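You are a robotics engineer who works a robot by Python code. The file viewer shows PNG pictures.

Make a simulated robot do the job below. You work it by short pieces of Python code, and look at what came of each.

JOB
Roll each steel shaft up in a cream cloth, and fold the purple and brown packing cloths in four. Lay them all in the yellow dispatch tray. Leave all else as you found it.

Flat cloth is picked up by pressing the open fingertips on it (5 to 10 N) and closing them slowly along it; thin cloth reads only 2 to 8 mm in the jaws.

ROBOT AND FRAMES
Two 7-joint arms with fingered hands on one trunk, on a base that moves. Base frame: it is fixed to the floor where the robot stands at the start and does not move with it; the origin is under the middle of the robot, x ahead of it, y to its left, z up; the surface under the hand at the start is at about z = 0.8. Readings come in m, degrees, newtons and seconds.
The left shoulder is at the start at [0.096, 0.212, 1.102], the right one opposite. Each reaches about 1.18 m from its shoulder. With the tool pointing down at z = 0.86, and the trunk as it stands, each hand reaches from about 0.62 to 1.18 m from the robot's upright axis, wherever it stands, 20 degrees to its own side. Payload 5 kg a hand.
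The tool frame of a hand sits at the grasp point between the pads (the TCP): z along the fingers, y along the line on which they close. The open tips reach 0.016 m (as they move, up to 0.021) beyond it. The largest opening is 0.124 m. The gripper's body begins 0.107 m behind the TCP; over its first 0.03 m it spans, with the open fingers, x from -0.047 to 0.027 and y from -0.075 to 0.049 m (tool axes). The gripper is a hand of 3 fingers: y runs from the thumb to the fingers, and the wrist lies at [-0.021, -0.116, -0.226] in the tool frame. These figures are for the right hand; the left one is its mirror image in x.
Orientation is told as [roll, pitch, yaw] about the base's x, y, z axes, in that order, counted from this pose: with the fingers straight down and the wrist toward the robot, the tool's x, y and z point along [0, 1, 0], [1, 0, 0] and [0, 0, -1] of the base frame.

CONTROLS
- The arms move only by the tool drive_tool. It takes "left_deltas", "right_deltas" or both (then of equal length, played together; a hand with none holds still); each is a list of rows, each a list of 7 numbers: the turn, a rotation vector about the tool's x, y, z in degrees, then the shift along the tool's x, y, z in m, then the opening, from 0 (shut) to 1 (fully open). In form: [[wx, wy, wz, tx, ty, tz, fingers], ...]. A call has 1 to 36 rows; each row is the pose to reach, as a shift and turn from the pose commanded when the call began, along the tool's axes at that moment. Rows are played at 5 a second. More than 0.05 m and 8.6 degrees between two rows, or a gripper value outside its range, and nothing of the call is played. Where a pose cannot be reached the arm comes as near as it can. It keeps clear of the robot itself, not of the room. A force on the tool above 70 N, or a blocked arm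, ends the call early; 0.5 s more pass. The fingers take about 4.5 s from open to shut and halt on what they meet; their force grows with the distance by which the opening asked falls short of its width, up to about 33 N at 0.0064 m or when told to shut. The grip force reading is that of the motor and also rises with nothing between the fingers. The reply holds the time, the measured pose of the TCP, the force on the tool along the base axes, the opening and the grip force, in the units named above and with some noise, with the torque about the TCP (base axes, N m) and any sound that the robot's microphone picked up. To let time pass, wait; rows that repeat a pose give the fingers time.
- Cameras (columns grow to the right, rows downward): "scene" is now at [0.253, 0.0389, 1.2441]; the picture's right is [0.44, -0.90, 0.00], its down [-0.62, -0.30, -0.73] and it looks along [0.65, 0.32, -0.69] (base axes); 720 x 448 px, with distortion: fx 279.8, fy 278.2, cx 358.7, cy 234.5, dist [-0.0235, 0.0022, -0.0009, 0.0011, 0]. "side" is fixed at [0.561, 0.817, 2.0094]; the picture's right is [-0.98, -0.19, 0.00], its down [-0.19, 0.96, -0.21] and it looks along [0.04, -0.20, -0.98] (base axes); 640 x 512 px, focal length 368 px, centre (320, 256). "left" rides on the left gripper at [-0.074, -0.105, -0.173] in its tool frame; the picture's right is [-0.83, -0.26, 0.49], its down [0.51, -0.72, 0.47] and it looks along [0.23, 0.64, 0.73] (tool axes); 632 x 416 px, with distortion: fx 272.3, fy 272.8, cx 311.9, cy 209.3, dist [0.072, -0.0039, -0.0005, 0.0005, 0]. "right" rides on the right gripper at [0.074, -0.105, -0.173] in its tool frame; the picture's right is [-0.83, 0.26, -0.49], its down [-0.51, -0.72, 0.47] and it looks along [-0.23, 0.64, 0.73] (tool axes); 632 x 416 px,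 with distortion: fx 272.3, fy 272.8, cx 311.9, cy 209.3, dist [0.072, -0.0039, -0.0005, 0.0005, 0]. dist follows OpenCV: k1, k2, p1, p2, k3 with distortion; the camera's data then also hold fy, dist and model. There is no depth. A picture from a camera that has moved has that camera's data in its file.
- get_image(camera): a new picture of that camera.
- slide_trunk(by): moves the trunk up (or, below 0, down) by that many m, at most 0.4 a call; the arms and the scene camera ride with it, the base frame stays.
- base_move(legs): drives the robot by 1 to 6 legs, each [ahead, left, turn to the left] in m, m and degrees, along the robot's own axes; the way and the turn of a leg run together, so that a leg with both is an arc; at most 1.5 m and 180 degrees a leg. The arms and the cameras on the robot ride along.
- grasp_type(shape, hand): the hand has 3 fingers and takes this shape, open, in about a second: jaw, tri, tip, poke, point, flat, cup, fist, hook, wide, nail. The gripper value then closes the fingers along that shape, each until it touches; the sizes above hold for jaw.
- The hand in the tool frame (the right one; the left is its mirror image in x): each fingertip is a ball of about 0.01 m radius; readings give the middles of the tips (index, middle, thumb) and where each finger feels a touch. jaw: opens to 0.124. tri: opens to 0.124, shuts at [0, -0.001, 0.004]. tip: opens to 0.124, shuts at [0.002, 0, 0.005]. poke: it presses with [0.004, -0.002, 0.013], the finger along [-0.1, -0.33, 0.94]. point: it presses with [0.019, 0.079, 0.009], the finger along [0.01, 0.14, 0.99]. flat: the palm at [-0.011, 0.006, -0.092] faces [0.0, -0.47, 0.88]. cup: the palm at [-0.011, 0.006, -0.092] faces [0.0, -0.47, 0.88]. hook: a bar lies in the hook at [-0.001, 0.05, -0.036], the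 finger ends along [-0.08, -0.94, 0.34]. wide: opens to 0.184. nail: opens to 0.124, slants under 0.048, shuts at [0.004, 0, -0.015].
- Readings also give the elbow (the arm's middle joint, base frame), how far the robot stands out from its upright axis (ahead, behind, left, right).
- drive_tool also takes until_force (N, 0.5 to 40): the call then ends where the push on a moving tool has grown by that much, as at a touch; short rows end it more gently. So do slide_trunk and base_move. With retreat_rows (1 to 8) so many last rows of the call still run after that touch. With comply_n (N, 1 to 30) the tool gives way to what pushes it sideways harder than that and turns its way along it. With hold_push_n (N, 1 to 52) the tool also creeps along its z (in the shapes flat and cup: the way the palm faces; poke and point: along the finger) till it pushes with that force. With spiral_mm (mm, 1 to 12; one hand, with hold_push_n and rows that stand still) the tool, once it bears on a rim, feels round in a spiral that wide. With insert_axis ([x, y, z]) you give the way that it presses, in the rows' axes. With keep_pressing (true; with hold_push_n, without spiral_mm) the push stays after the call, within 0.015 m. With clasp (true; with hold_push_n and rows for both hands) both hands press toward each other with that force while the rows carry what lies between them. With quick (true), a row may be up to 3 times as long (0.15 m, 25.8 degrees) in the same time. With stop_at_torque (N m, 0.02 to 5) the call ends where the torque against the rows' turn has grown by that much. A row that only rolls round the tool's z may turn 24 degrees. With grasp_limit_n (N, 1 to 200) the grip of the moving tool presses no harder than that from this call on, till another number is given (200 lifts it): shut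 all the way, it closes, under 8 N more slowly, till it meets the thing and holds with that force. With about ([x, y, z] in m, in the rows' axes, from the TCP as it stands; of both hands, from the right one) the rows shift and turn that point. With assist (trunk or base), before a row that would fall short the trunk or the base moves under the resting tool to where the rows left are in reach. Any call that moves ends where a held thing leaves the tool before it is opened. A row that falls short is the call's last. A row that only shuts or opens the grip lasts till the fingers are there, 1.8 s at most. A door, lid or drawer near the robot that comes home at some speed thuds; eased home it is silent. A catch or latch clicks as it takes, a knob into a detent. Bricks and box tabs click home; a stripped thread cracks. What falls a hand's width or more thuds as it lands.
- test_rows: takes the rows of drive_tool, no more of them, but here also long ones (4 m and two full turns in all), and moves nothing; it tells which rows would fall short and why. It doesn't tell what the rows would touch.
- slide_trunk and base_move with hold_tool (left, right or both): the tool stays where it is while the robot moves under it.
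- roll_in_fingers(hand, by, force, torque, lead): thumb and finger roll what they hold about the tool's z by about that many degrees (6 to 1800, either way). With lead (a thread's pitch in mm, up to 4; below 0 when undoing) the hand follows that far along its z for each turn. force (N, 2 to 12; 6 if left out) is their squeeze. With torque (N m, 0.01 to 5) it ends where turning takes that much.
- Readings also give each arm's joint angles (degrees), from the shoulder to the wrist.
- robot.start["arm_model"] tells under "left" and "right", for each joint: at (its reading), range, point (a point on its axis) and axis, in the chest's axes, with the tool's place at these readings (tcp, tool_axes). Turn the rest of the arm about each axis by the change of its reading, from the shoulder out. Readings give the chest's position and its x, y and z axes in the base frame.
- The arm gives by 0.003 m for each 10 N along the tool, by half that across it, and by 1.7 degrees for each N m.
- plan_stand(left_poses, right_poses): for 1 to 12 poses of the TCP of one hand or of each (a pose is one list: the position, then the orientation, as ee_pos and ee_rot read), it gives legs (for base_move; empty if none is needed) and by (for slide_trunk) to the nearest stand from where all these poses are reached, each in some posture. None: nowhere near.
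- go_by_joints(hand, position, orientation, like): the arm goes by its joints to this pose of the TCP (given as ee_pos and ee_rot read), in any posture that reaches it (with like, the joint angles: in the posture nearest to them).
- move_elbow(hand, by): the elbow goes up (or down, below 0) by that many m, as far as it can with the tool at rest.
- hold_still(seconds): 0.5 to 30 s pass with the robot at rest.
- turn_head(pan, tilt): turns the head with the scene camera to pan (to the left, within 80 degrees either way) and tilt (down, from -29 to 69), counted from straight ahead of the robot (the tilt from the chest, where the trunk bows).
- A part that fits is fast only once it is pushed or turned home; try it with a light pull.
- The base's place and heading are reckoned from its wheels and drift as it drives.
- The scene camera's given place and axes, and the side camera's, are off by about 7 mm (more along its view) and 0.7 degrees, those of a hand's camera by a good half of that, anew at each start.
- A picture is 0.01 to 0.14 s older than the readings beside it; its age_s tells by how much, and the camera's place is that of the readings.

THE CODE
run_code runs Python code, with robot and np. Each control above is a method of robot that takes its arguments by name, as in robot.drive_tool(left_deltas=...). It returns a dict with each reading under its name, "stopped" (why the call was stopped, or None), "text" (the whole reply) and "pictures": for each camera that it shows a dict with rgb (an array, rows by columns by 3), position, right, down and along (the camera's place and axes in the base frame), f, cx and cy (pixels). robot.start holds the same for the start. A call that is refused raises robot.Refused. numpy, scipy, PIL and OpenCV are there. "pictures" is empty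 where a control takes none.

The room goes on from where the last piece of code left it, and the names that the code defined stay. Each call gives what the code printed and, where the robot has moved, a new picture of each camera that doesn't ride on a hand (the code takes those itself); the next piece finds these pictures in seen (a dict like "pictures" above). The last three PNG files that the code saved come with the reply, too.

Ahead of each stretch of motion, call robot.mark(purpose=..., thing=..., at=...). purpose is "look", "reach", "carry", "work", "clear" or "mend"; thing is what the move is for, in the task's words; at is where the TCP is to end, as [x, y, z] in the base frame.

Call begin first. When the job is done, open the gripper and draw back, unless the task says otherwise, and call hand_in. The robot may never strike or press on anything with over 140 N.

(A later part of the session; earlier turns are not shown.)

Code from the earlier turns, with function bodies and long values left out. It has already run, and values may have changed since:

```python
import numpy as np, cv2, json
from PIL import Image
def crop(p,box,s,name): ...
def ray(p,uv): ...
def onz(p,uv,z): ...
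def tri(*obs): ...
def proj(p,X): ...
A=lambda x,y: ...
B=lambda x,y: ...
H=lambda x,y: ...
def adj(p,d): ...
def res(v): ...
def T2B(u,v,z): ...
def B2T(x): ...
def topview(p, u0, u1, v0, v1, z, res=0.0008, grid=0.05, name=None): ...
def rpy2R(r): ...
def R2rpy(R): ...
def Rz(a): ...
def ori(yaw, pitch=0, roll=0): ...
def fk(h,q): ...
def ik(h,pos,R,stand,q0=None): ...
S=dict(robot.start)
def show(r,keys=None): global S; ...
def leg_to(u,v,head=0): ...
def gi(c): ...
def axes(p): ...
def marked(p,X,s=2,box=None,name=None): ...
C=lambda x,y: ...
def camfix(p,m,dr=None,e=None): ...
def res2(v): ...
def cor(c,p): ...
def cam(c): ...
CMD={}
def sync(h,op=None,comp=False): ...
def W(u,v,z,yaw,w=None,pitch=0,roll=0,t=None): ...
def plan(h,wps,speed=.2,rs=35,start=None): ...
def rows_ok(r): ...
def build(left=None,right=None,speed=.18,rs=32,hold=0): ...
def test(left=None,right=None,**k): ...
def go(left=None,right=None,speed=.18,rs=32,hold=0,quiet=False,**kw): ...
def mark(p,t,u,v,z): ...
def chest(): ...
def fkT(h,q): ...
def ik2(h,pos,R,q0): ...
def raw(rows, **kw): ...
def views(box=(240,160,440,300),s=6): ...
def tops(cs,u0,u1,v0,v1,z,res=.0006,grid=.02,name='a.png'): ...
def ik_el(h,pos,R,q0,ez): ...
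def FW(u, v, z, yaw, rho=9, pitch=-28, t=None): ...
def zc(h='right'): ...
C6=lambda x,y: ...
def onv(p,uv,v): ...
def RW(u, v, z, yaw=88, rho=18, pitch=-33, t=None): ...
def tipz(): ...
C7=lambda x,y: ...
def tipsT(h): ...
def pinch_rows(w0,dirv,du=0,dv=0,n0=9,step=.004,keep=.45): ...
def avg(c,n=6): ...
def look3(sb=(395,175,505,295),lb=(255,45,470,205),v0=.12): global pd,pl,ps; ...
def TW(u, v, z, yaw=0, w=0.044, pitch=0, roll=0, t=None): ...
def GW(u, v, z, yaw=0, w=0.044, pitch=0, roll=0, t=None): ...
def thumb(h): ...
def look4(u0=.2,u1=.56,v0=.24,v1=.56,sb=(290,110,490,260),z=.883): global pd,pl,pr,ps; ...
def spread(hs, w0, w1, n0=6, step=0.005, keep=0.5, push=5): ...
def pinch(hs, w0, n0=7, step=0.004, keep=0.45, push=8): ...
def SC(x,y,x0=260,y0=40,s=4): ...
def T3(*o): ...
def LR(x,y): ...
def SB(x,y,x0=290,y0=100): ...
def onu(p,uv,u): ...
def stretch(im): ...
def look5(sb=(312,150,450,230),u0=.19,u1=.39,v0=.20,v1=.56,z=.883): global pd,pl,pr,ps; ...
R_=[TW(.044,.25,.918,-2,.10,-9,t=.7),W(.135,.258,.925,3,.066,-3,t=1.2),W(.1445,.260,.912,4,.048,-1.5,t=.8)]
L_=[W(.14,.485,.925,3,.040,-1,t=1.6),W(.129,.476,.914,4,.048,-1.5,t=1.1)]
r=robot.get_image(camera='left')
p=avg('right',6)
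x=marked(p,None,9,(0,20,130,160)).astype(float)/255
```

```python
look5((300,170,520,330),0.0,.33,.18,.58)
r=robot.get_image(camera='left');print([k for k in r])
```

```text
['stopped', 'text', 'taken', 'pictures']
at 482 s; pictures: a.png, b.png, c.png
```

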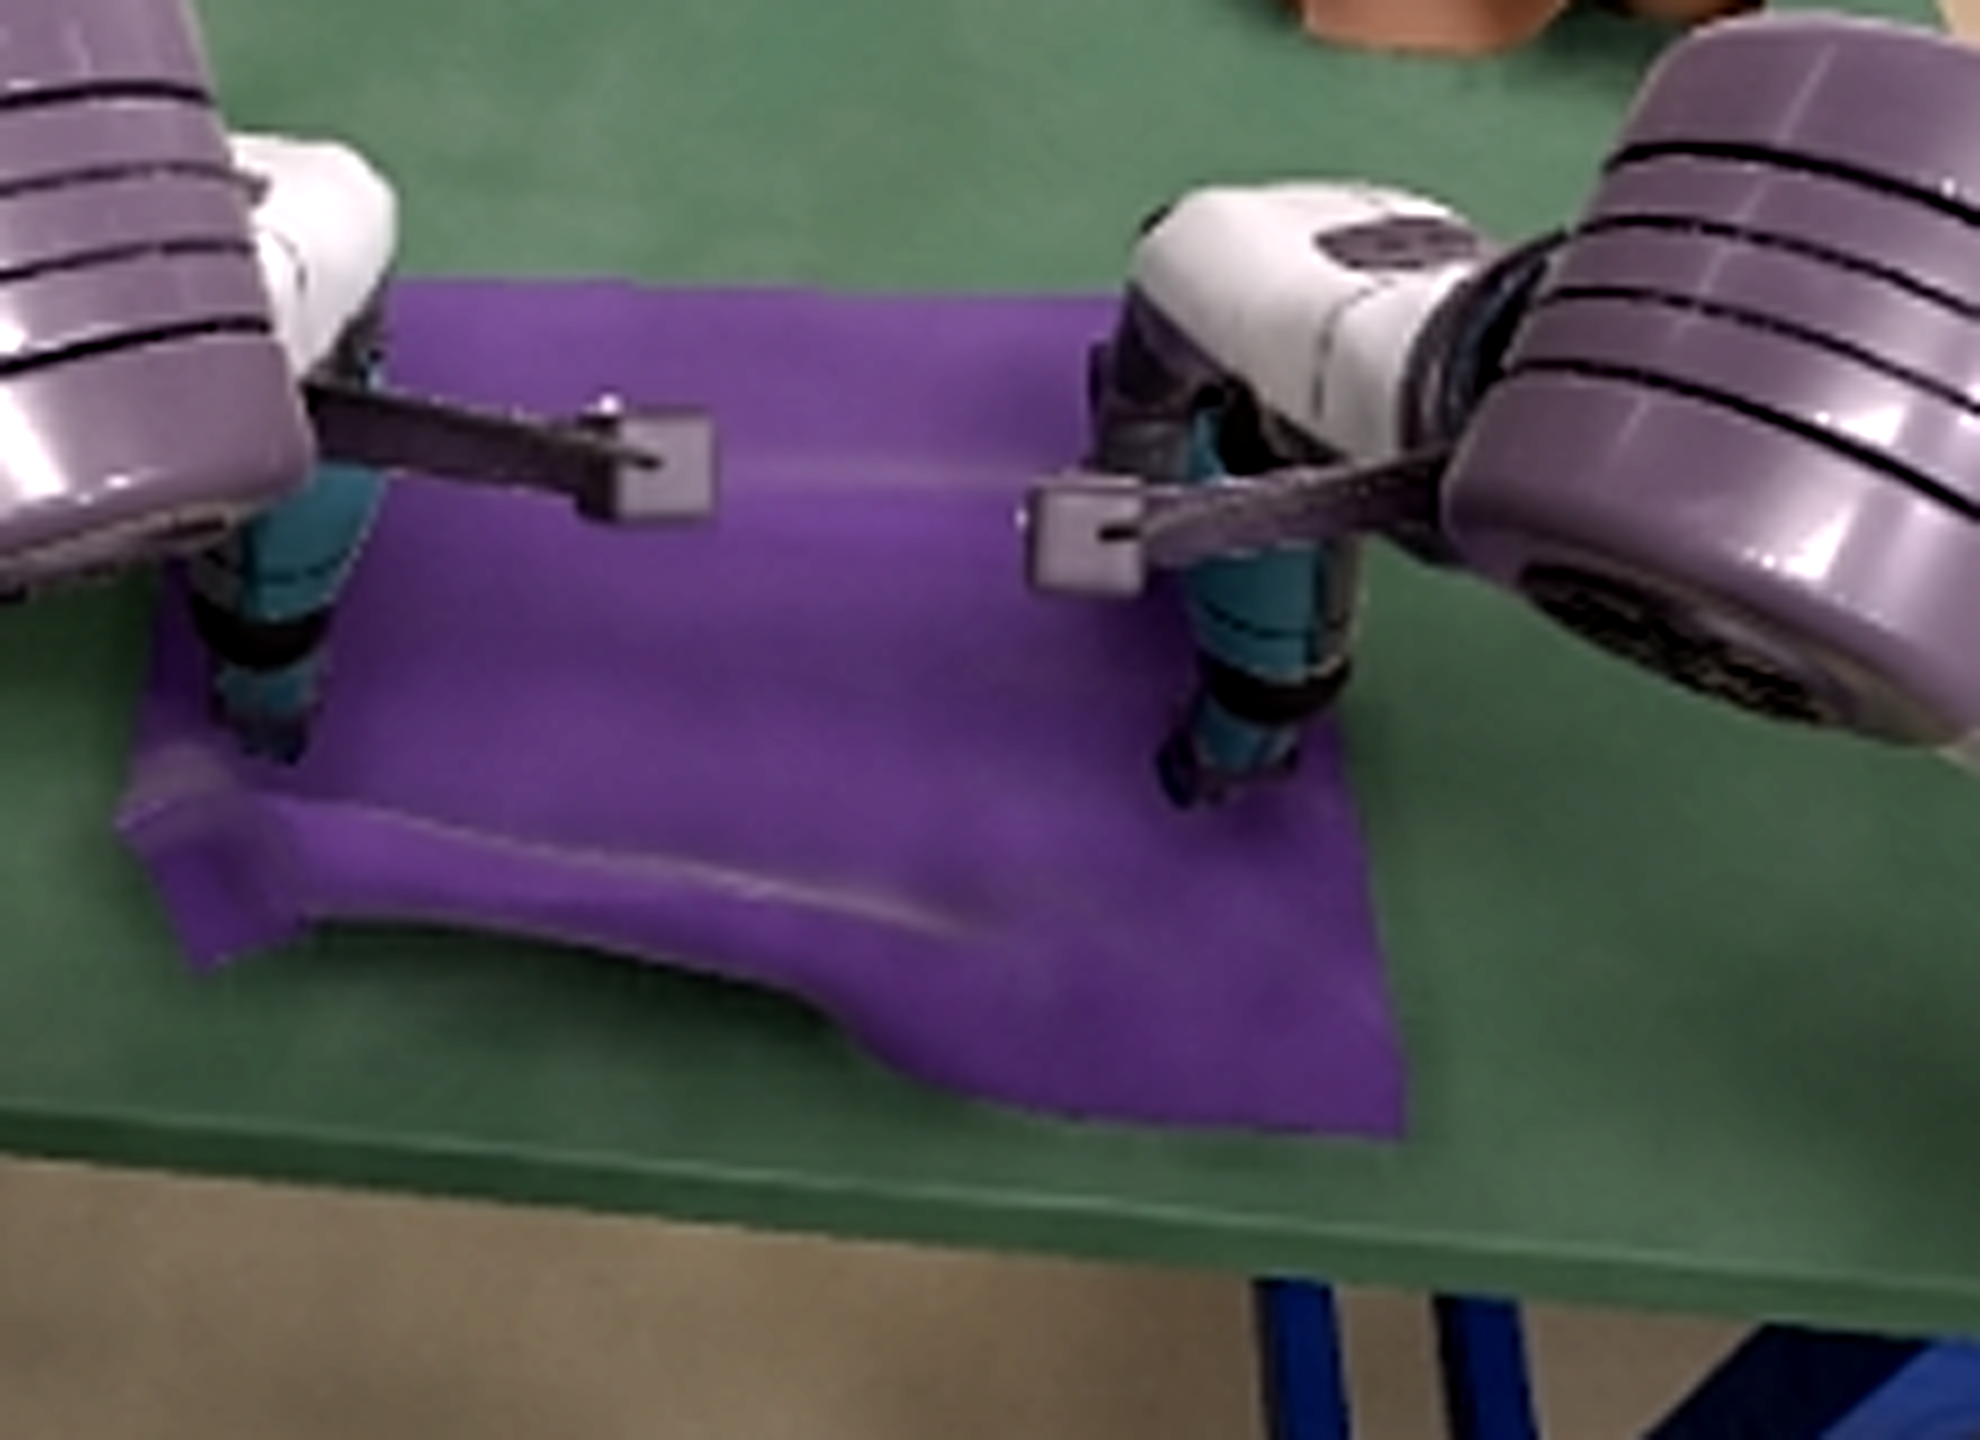

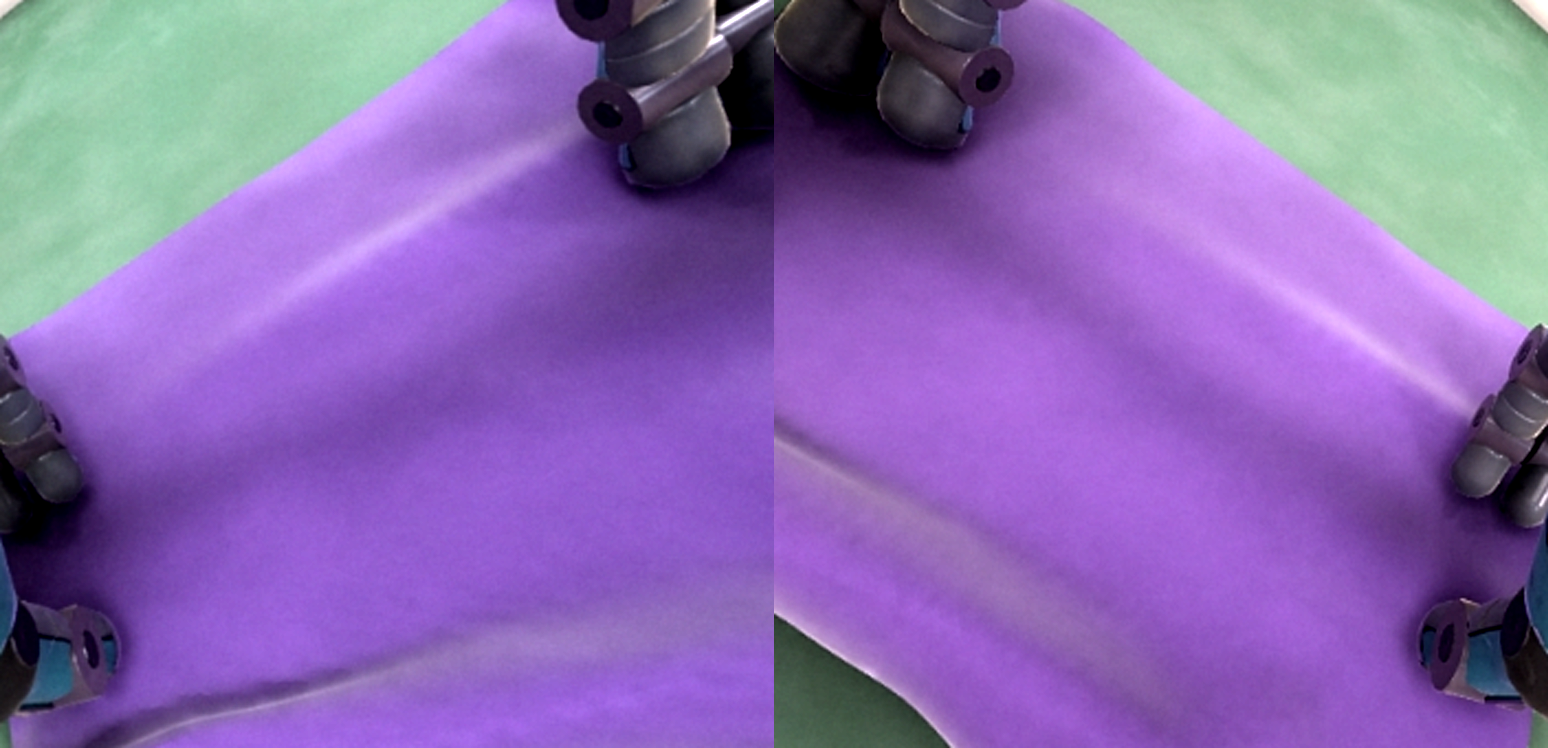

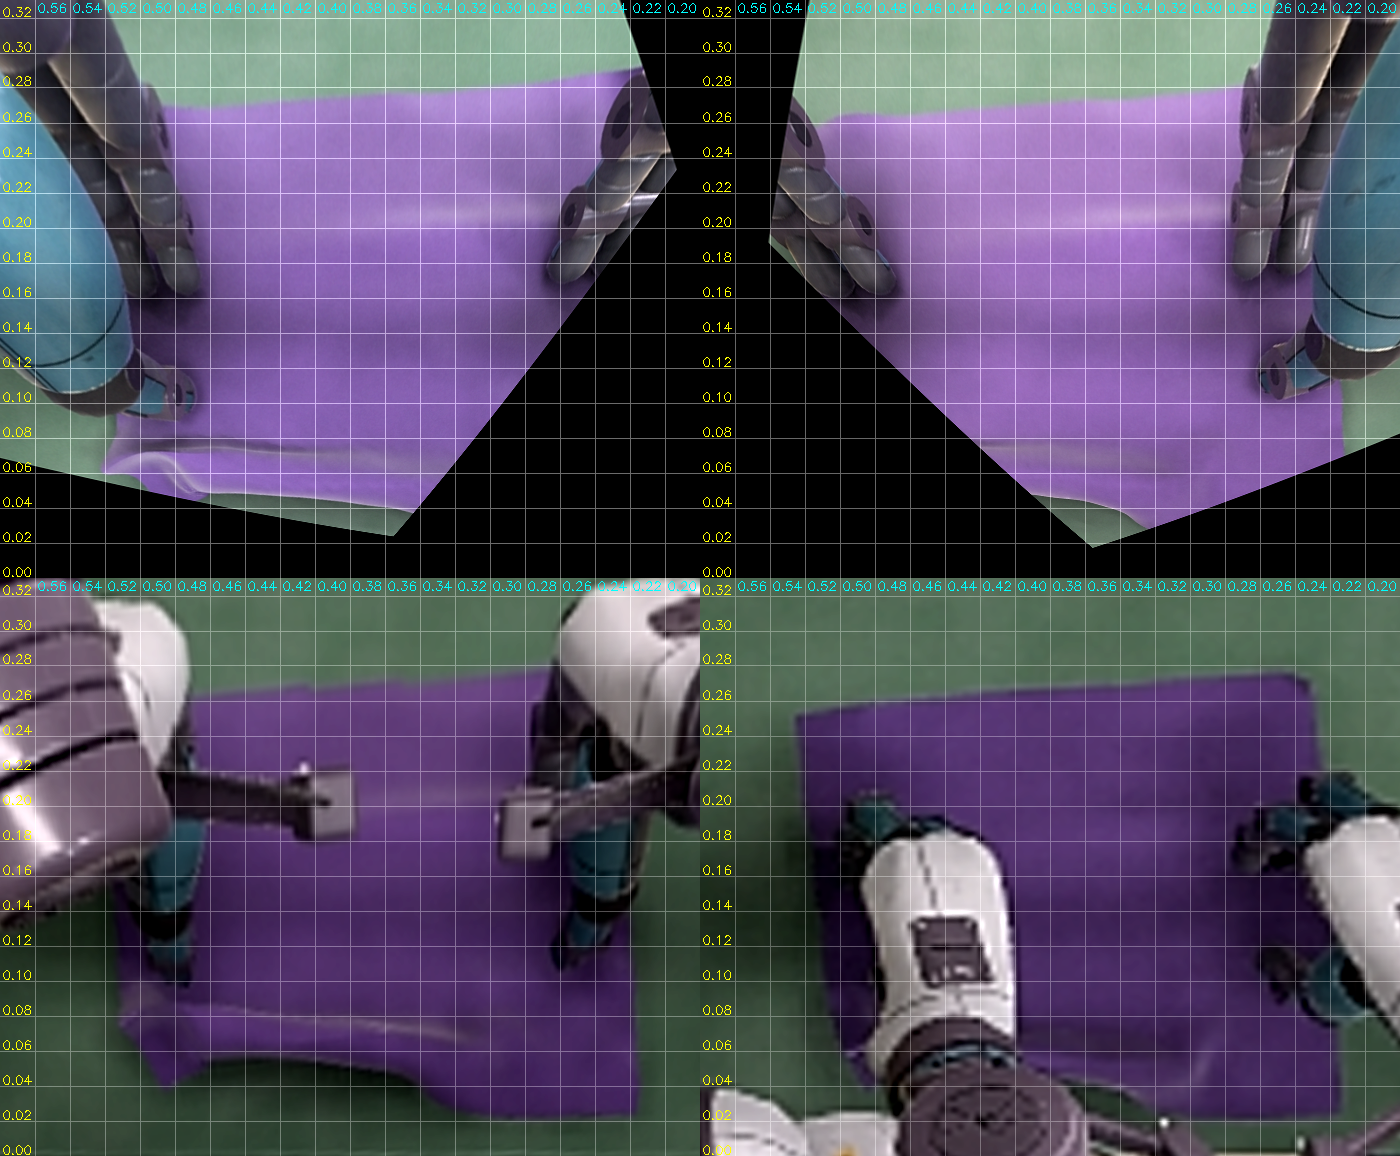

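```python
pinch(['left','right'],.039,n0=4,keep=0,push=8)
print(tipsT('left'),tipsT('right'))
look5((300,170,520,330),0.0,.33,.18,.58)
```

```text
t 488.1 stopped: None
left T [0.1349 0.4753 0.897 ] rot [-0.5    -1.5     3.9798] F [-0.7, 0.4, 9.8] w 0.005 gf 33.3 q [71.9, 42.9, -60.6, 133.4, 25.5, -98.4, 72.7] el [-0.1091  0.899   0.999 ]
right T [0.1489 0.2614 0.8939] rot [ 0.     -1.8     5.5798] F [1.9, 0.1, 7.9] w 0.0002 gf 32.3 q [71.8, 50.2, -59.5, 132.7, 30.4, -86.5, 63.8] el [-0.1322 -0.1754  1.0291]
   left_mean force [0.06, -0.44, 7.68]
   right_mean force [0.12, 0.71, 7.76]
   right_touch [[0.0091, 0.0087, 0.015], None, None]
   left joints allow a turn about the tool's z of [260.0, -20.0]
   right joints allow a turn about the tool's z of [90.0, -240.0]
[[0.1469 0.4655 0.8948]
 [0.1418 0.4906 0.8949]
 [0.1308 0.475  0.8957]] [[0.1543 0.2761 0.8901]
 [0.1589 0.2458 0.891 ]
 [0.1452 0.2599 0.8929]]
at 488 s; pictures: scene, side, a.png, b.png, c.png
```

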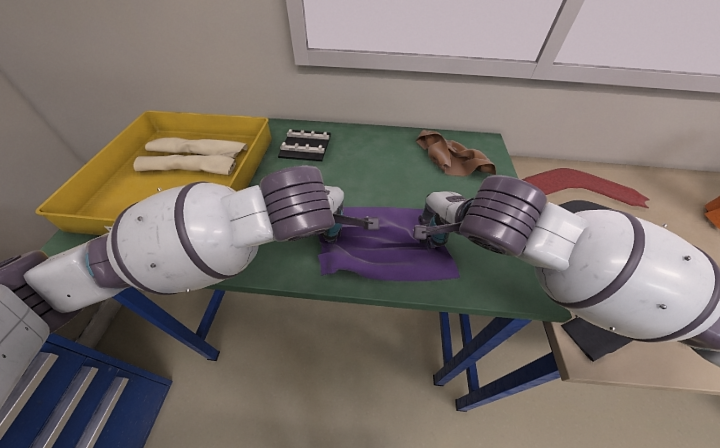

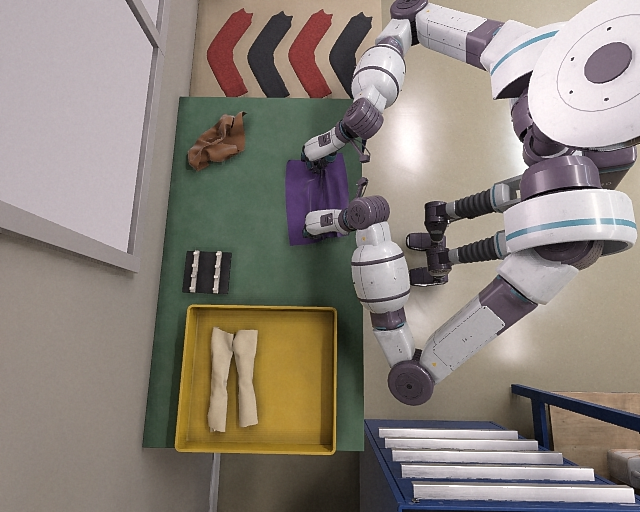

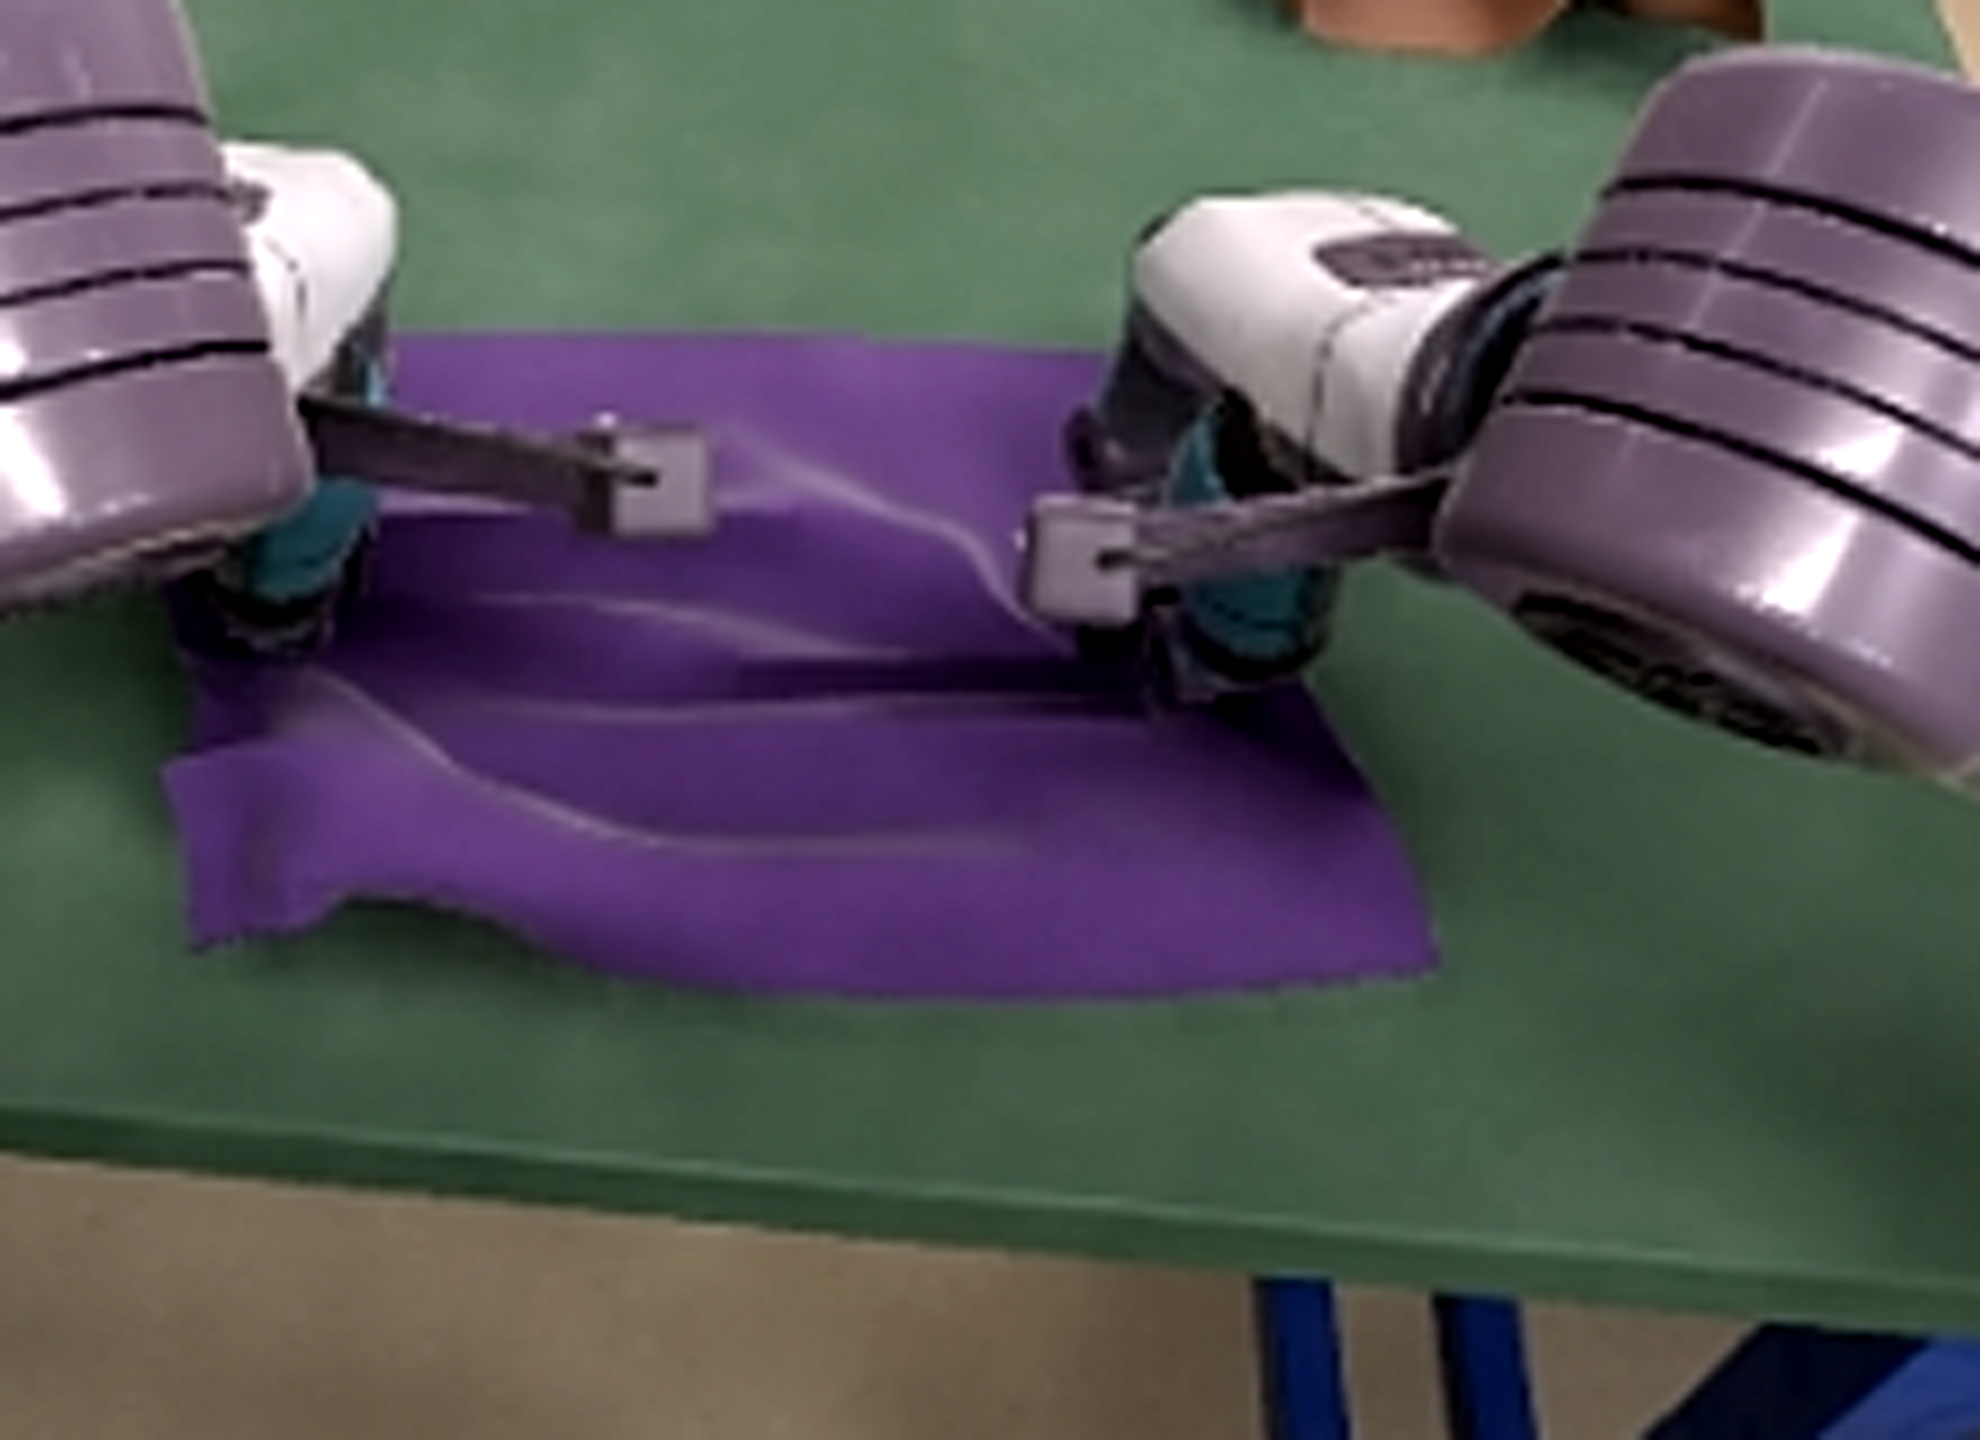

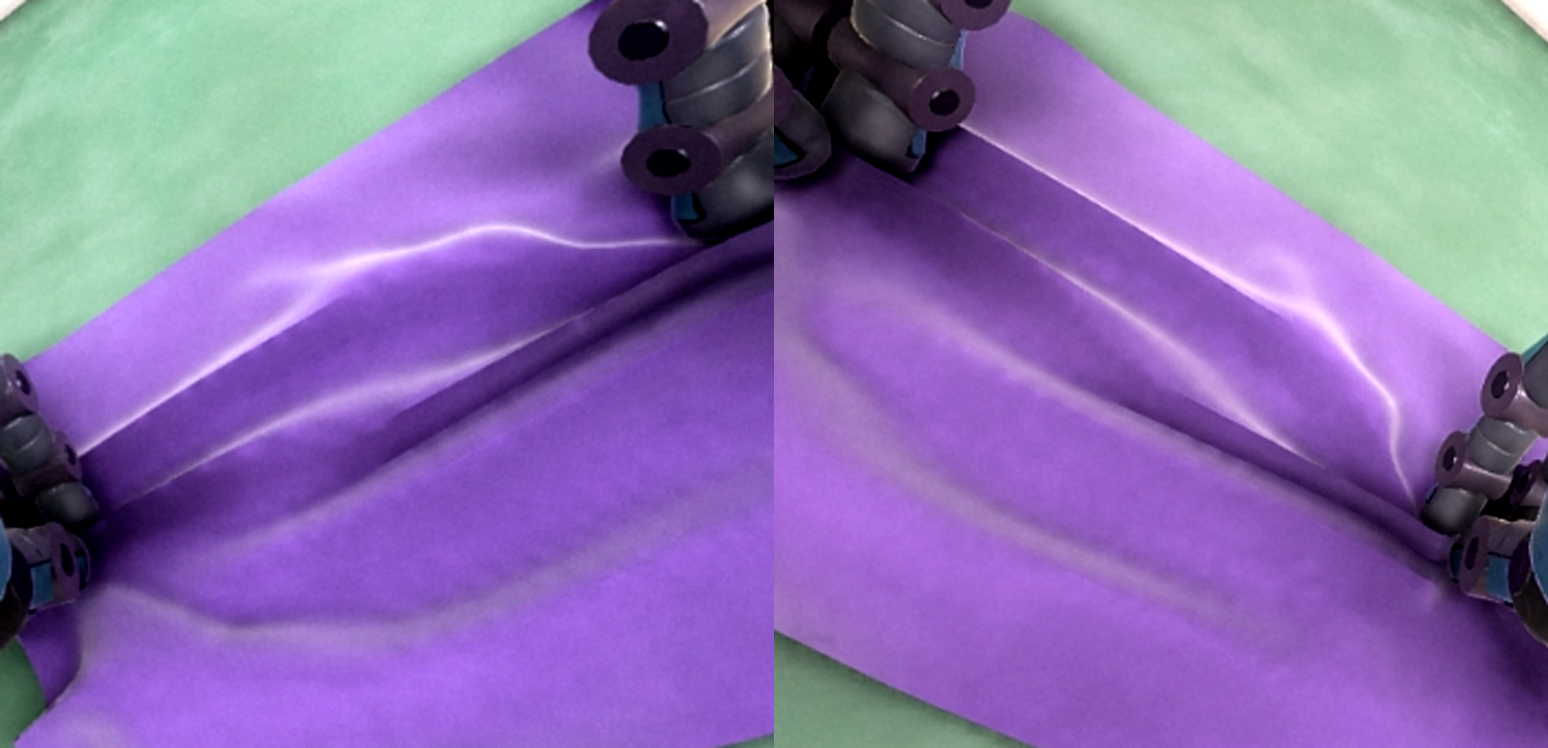

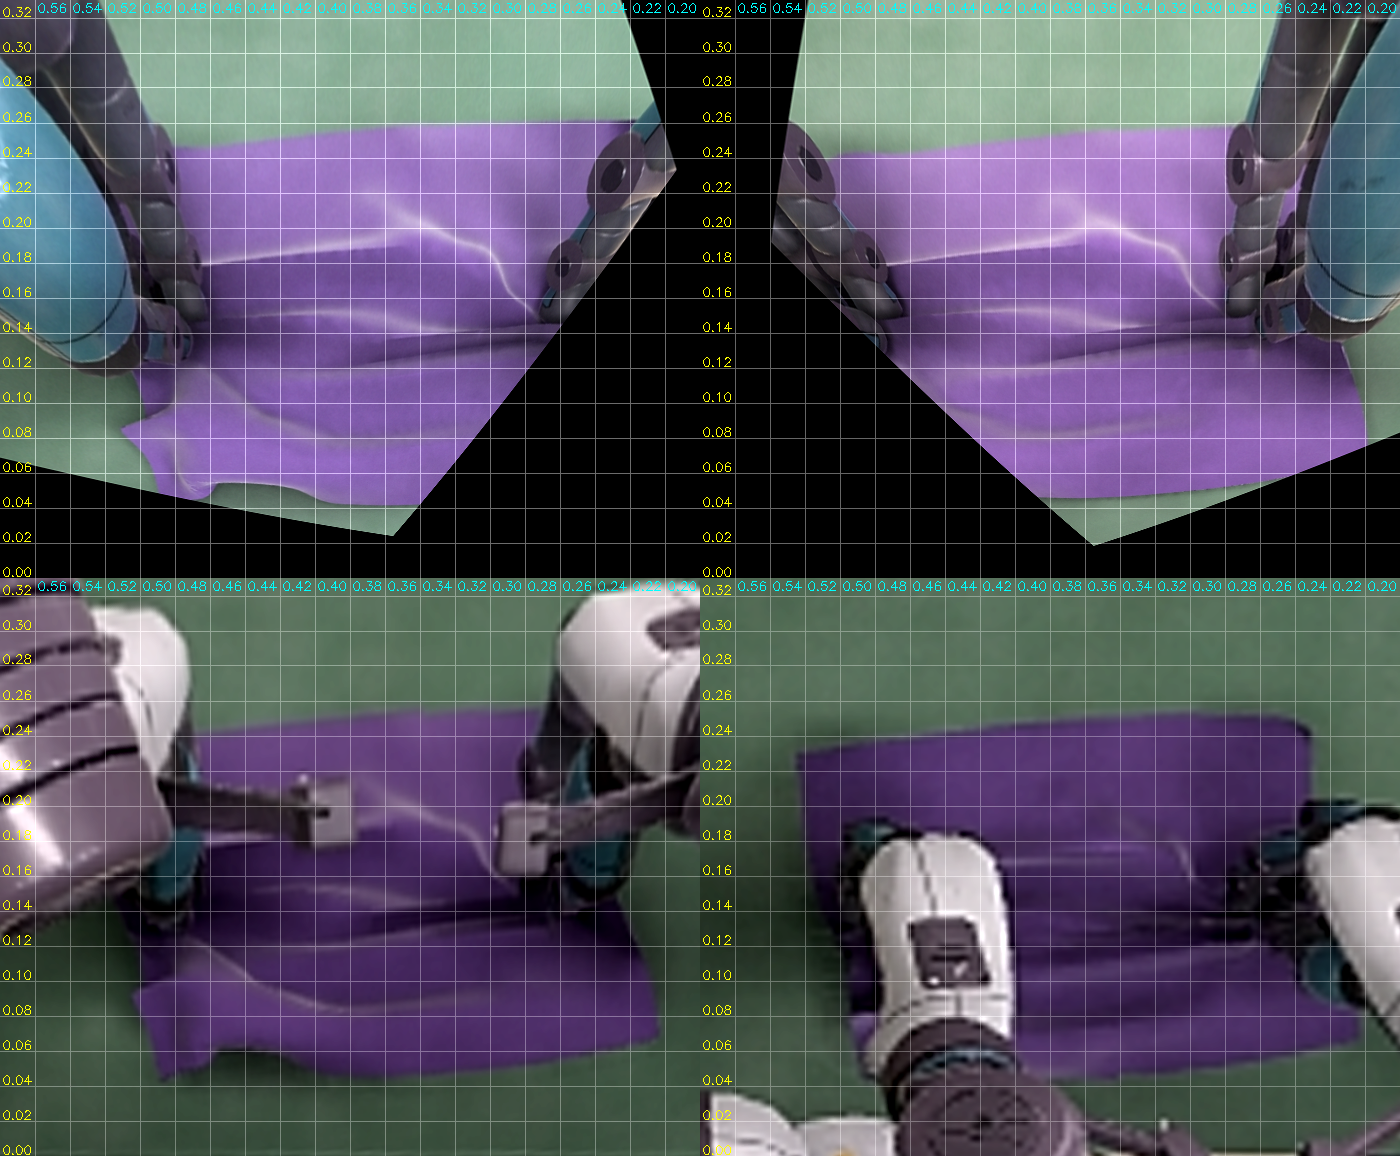

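```python
mark('work','purple packing cloth',.16,.262,1.035)
L_=[W(.136,.4755,.925,4,0,-1,t=.9),W(.158,.476,1.035,1,0,0,t=1.8)]
R_=[W(.149,.2615,.923,4,0,-1,t=.9),W(.162,.262,1.033,0,0,0,t=1.8)]
go(left=L_,right=R_,hold=1)
ps=avg('scene',4);pl=avg('left',2);pr=avg('right',2)
Image.fromarray(stretch(marked(ps,None,6,(270,110,510,300)))).save('a.png')
Image.fromarray(np.hstack([stretch(marked(pl,None,2.2,(280,20,632,416))),stretch(marked(pr,None,2.2,(0,20,352,416)))])).save('b.png')
```

```text
t 491.6 stopped: None
left T [0.1596 0.4767 1.0336] rot [-0.3     0.3     0.8798] F [0.8, -2.3, -0.8] w 0.0009 gf 33.2 q [86.8, 41.4, -54.9, 132.2, 44.4, -105.4, 69.3] el [-0.0477  0.8912  1.0779]
right T [0.1623 0.2635 1.0313] rot [0.1    0.     1.3798] F [0.0, 2.6, 0.0] w 0.0 gf 33.2 q [84.5, 45.8, -52.1, 133.0, 45.6, -101.9, 65.3] el [-0.0678 -0.1504  1.0792]
   left joints allow a turn about the tool's z of [250.0, -90.0]
   right joints allow a turn about the tool's z of [90.0, -240.0]
at 493 s; pictures: scene, side, a.png, b.png
```

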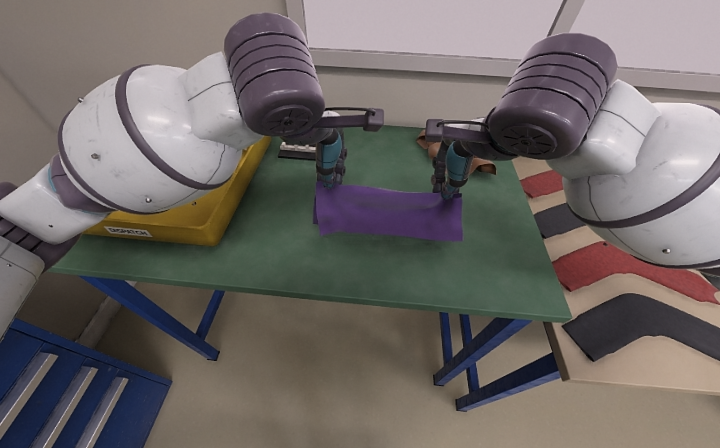

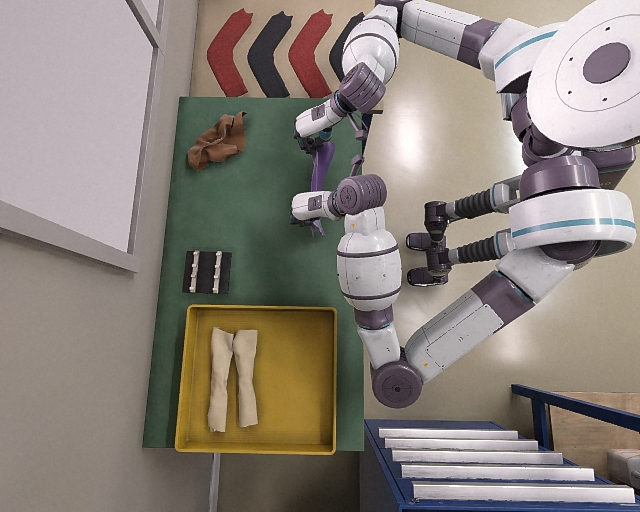

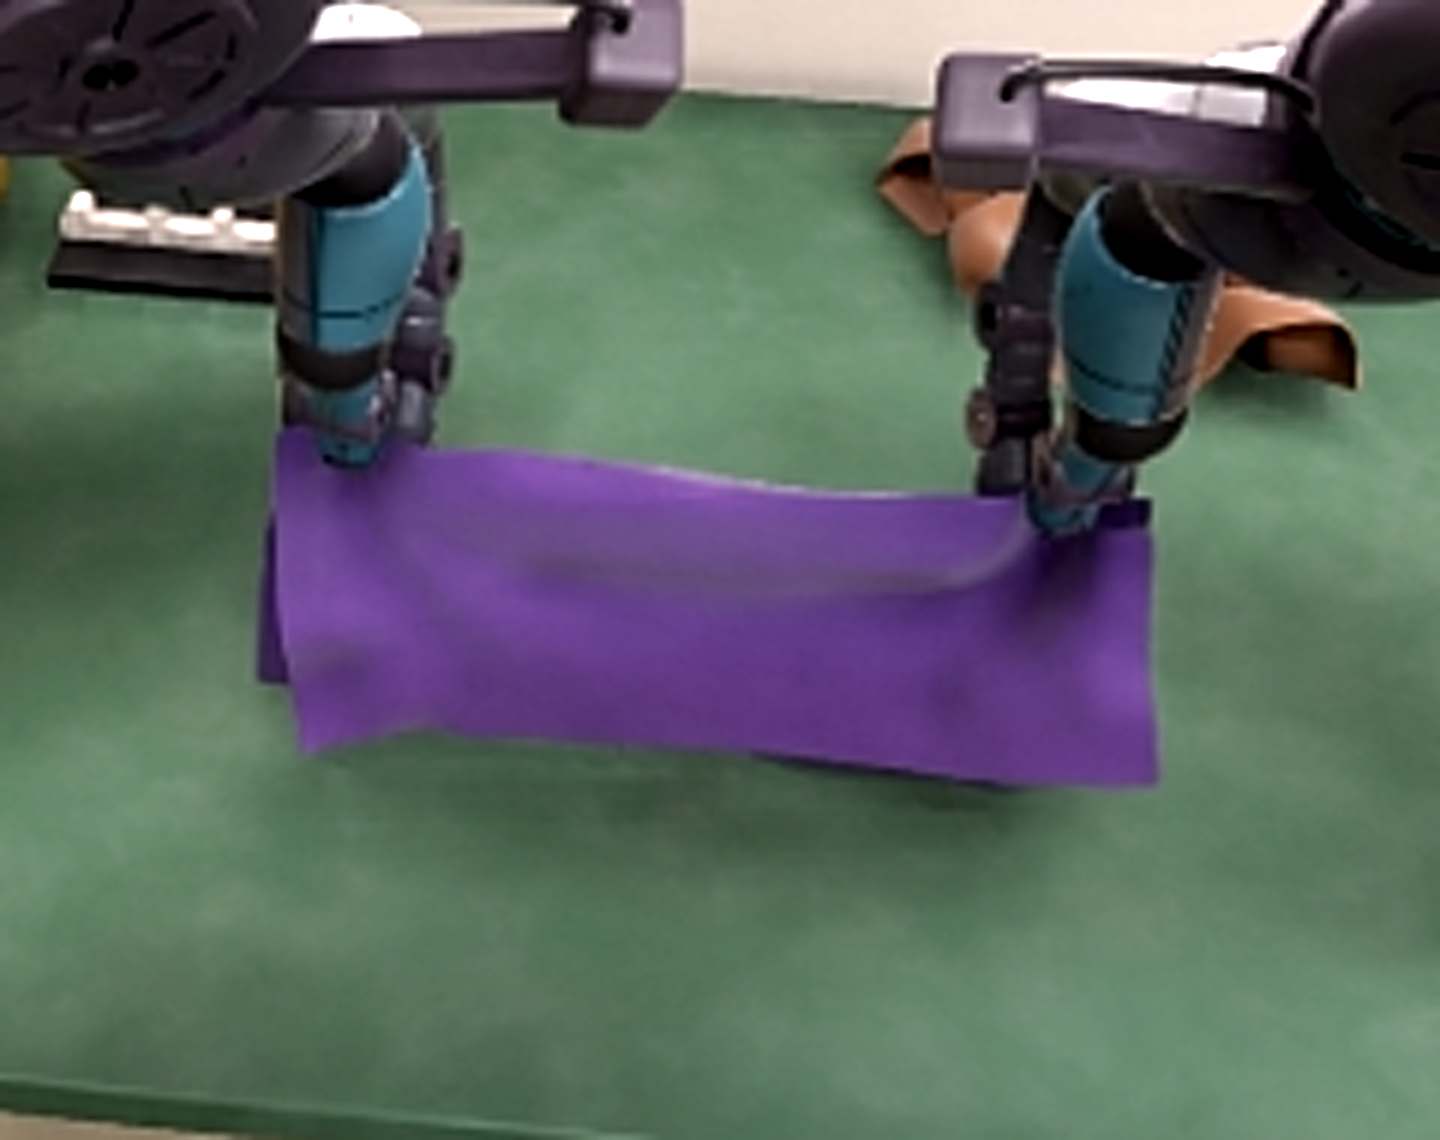

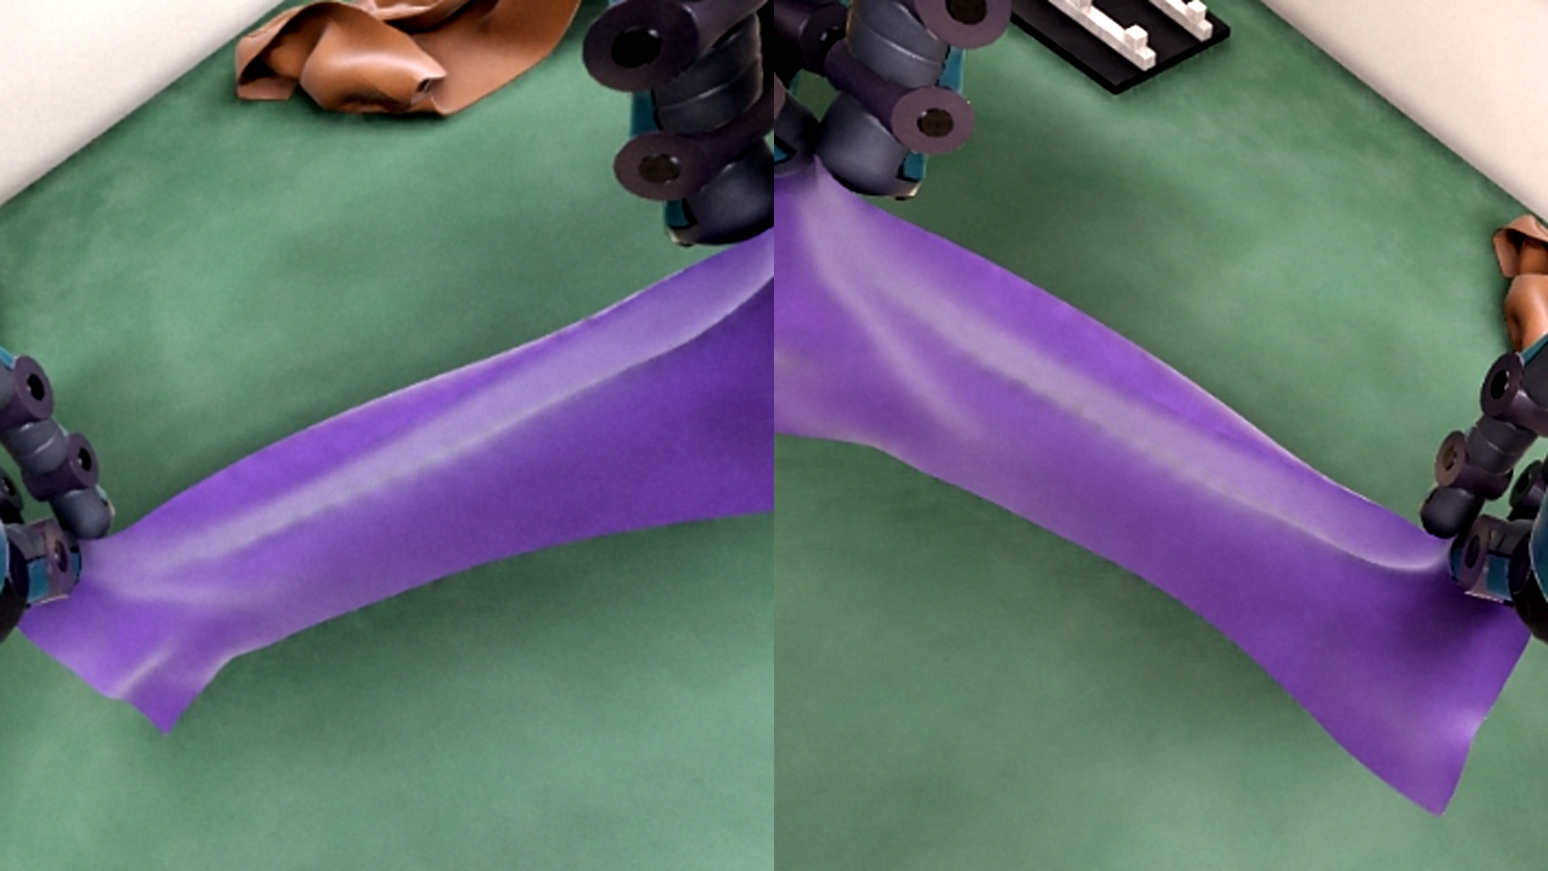

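```python
path=[(.163,1.008,4,.7),(.192,.994,12,.7),(.240,.950,27,1.0),(.292,.909,40,1.1)]
L_=[W(u,.4745,z+.001,.5,0,p,t=t) for u,z,p,t in path]
R_=[W(u+.002,.2640,z-.001,-.5,0,p,t=t) for u,z,p,t in path]
test(left=L_,right=R_)
mark('work','purple packing cloth',.294,.264,.908)
go(left=L_,right=R_,hold=1)
print(tipsT('left'),tipsT('right'))
look5((290,140,490,270),.10,.40,.18,.58)
```

```text
18 rows: every row is in reach
left fingertips at the last pose, as now bent (base frame): [[0.783, 0.51, 0.899], [0.779, 0.539, 0.899], [0.775, 0.524, 0.908]]
right fingertips at the last pose, as now bent (base frame): [[0.814, 0.334, 0.899], [0.821, 0.304, 0.898], [0.812, 0.318, 0.908]]
t 497.8 stopped: None
left T [0.2925 0.4748 0.9076] rot [-0.2    40.3     0.1798] F [2.2, -1.3, -0.4] w 0.0007 gf 32.5 q [91.3, 26.7, -61.0, 81.0, 67.3, -104.3, 46.3] el [0.0209 0.7844 1.0768]
right T [0.2935 0.2683 0.9065] rot [ 0.     40.2     1.0798] F [0.0, 0.7, 0.0] w 0.0 gf 32.9 q [91.0, 29.4, -60.7, 81.8, 67.7, -104.0, 43.9] el [ 0.0171 -0.0335  1.0789]
   left joints allow a turn about the tool's z of [110.0, -90.0]
   right joints allow a turn about the tool's z of [90.0, -110.0]
[[0.2969 0.4613 0.8995]
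 [0.2976 0.4923 0.8975]
 [0.29   0.4771 0.9089]] [[0.2958 0.2824 0.8991]
 [0.2978 0.252  0.8975]
 [0.2907 0.2673 0.9077]]
at 500 s; pictures: scene, side, a.png, b.png, c.png
```

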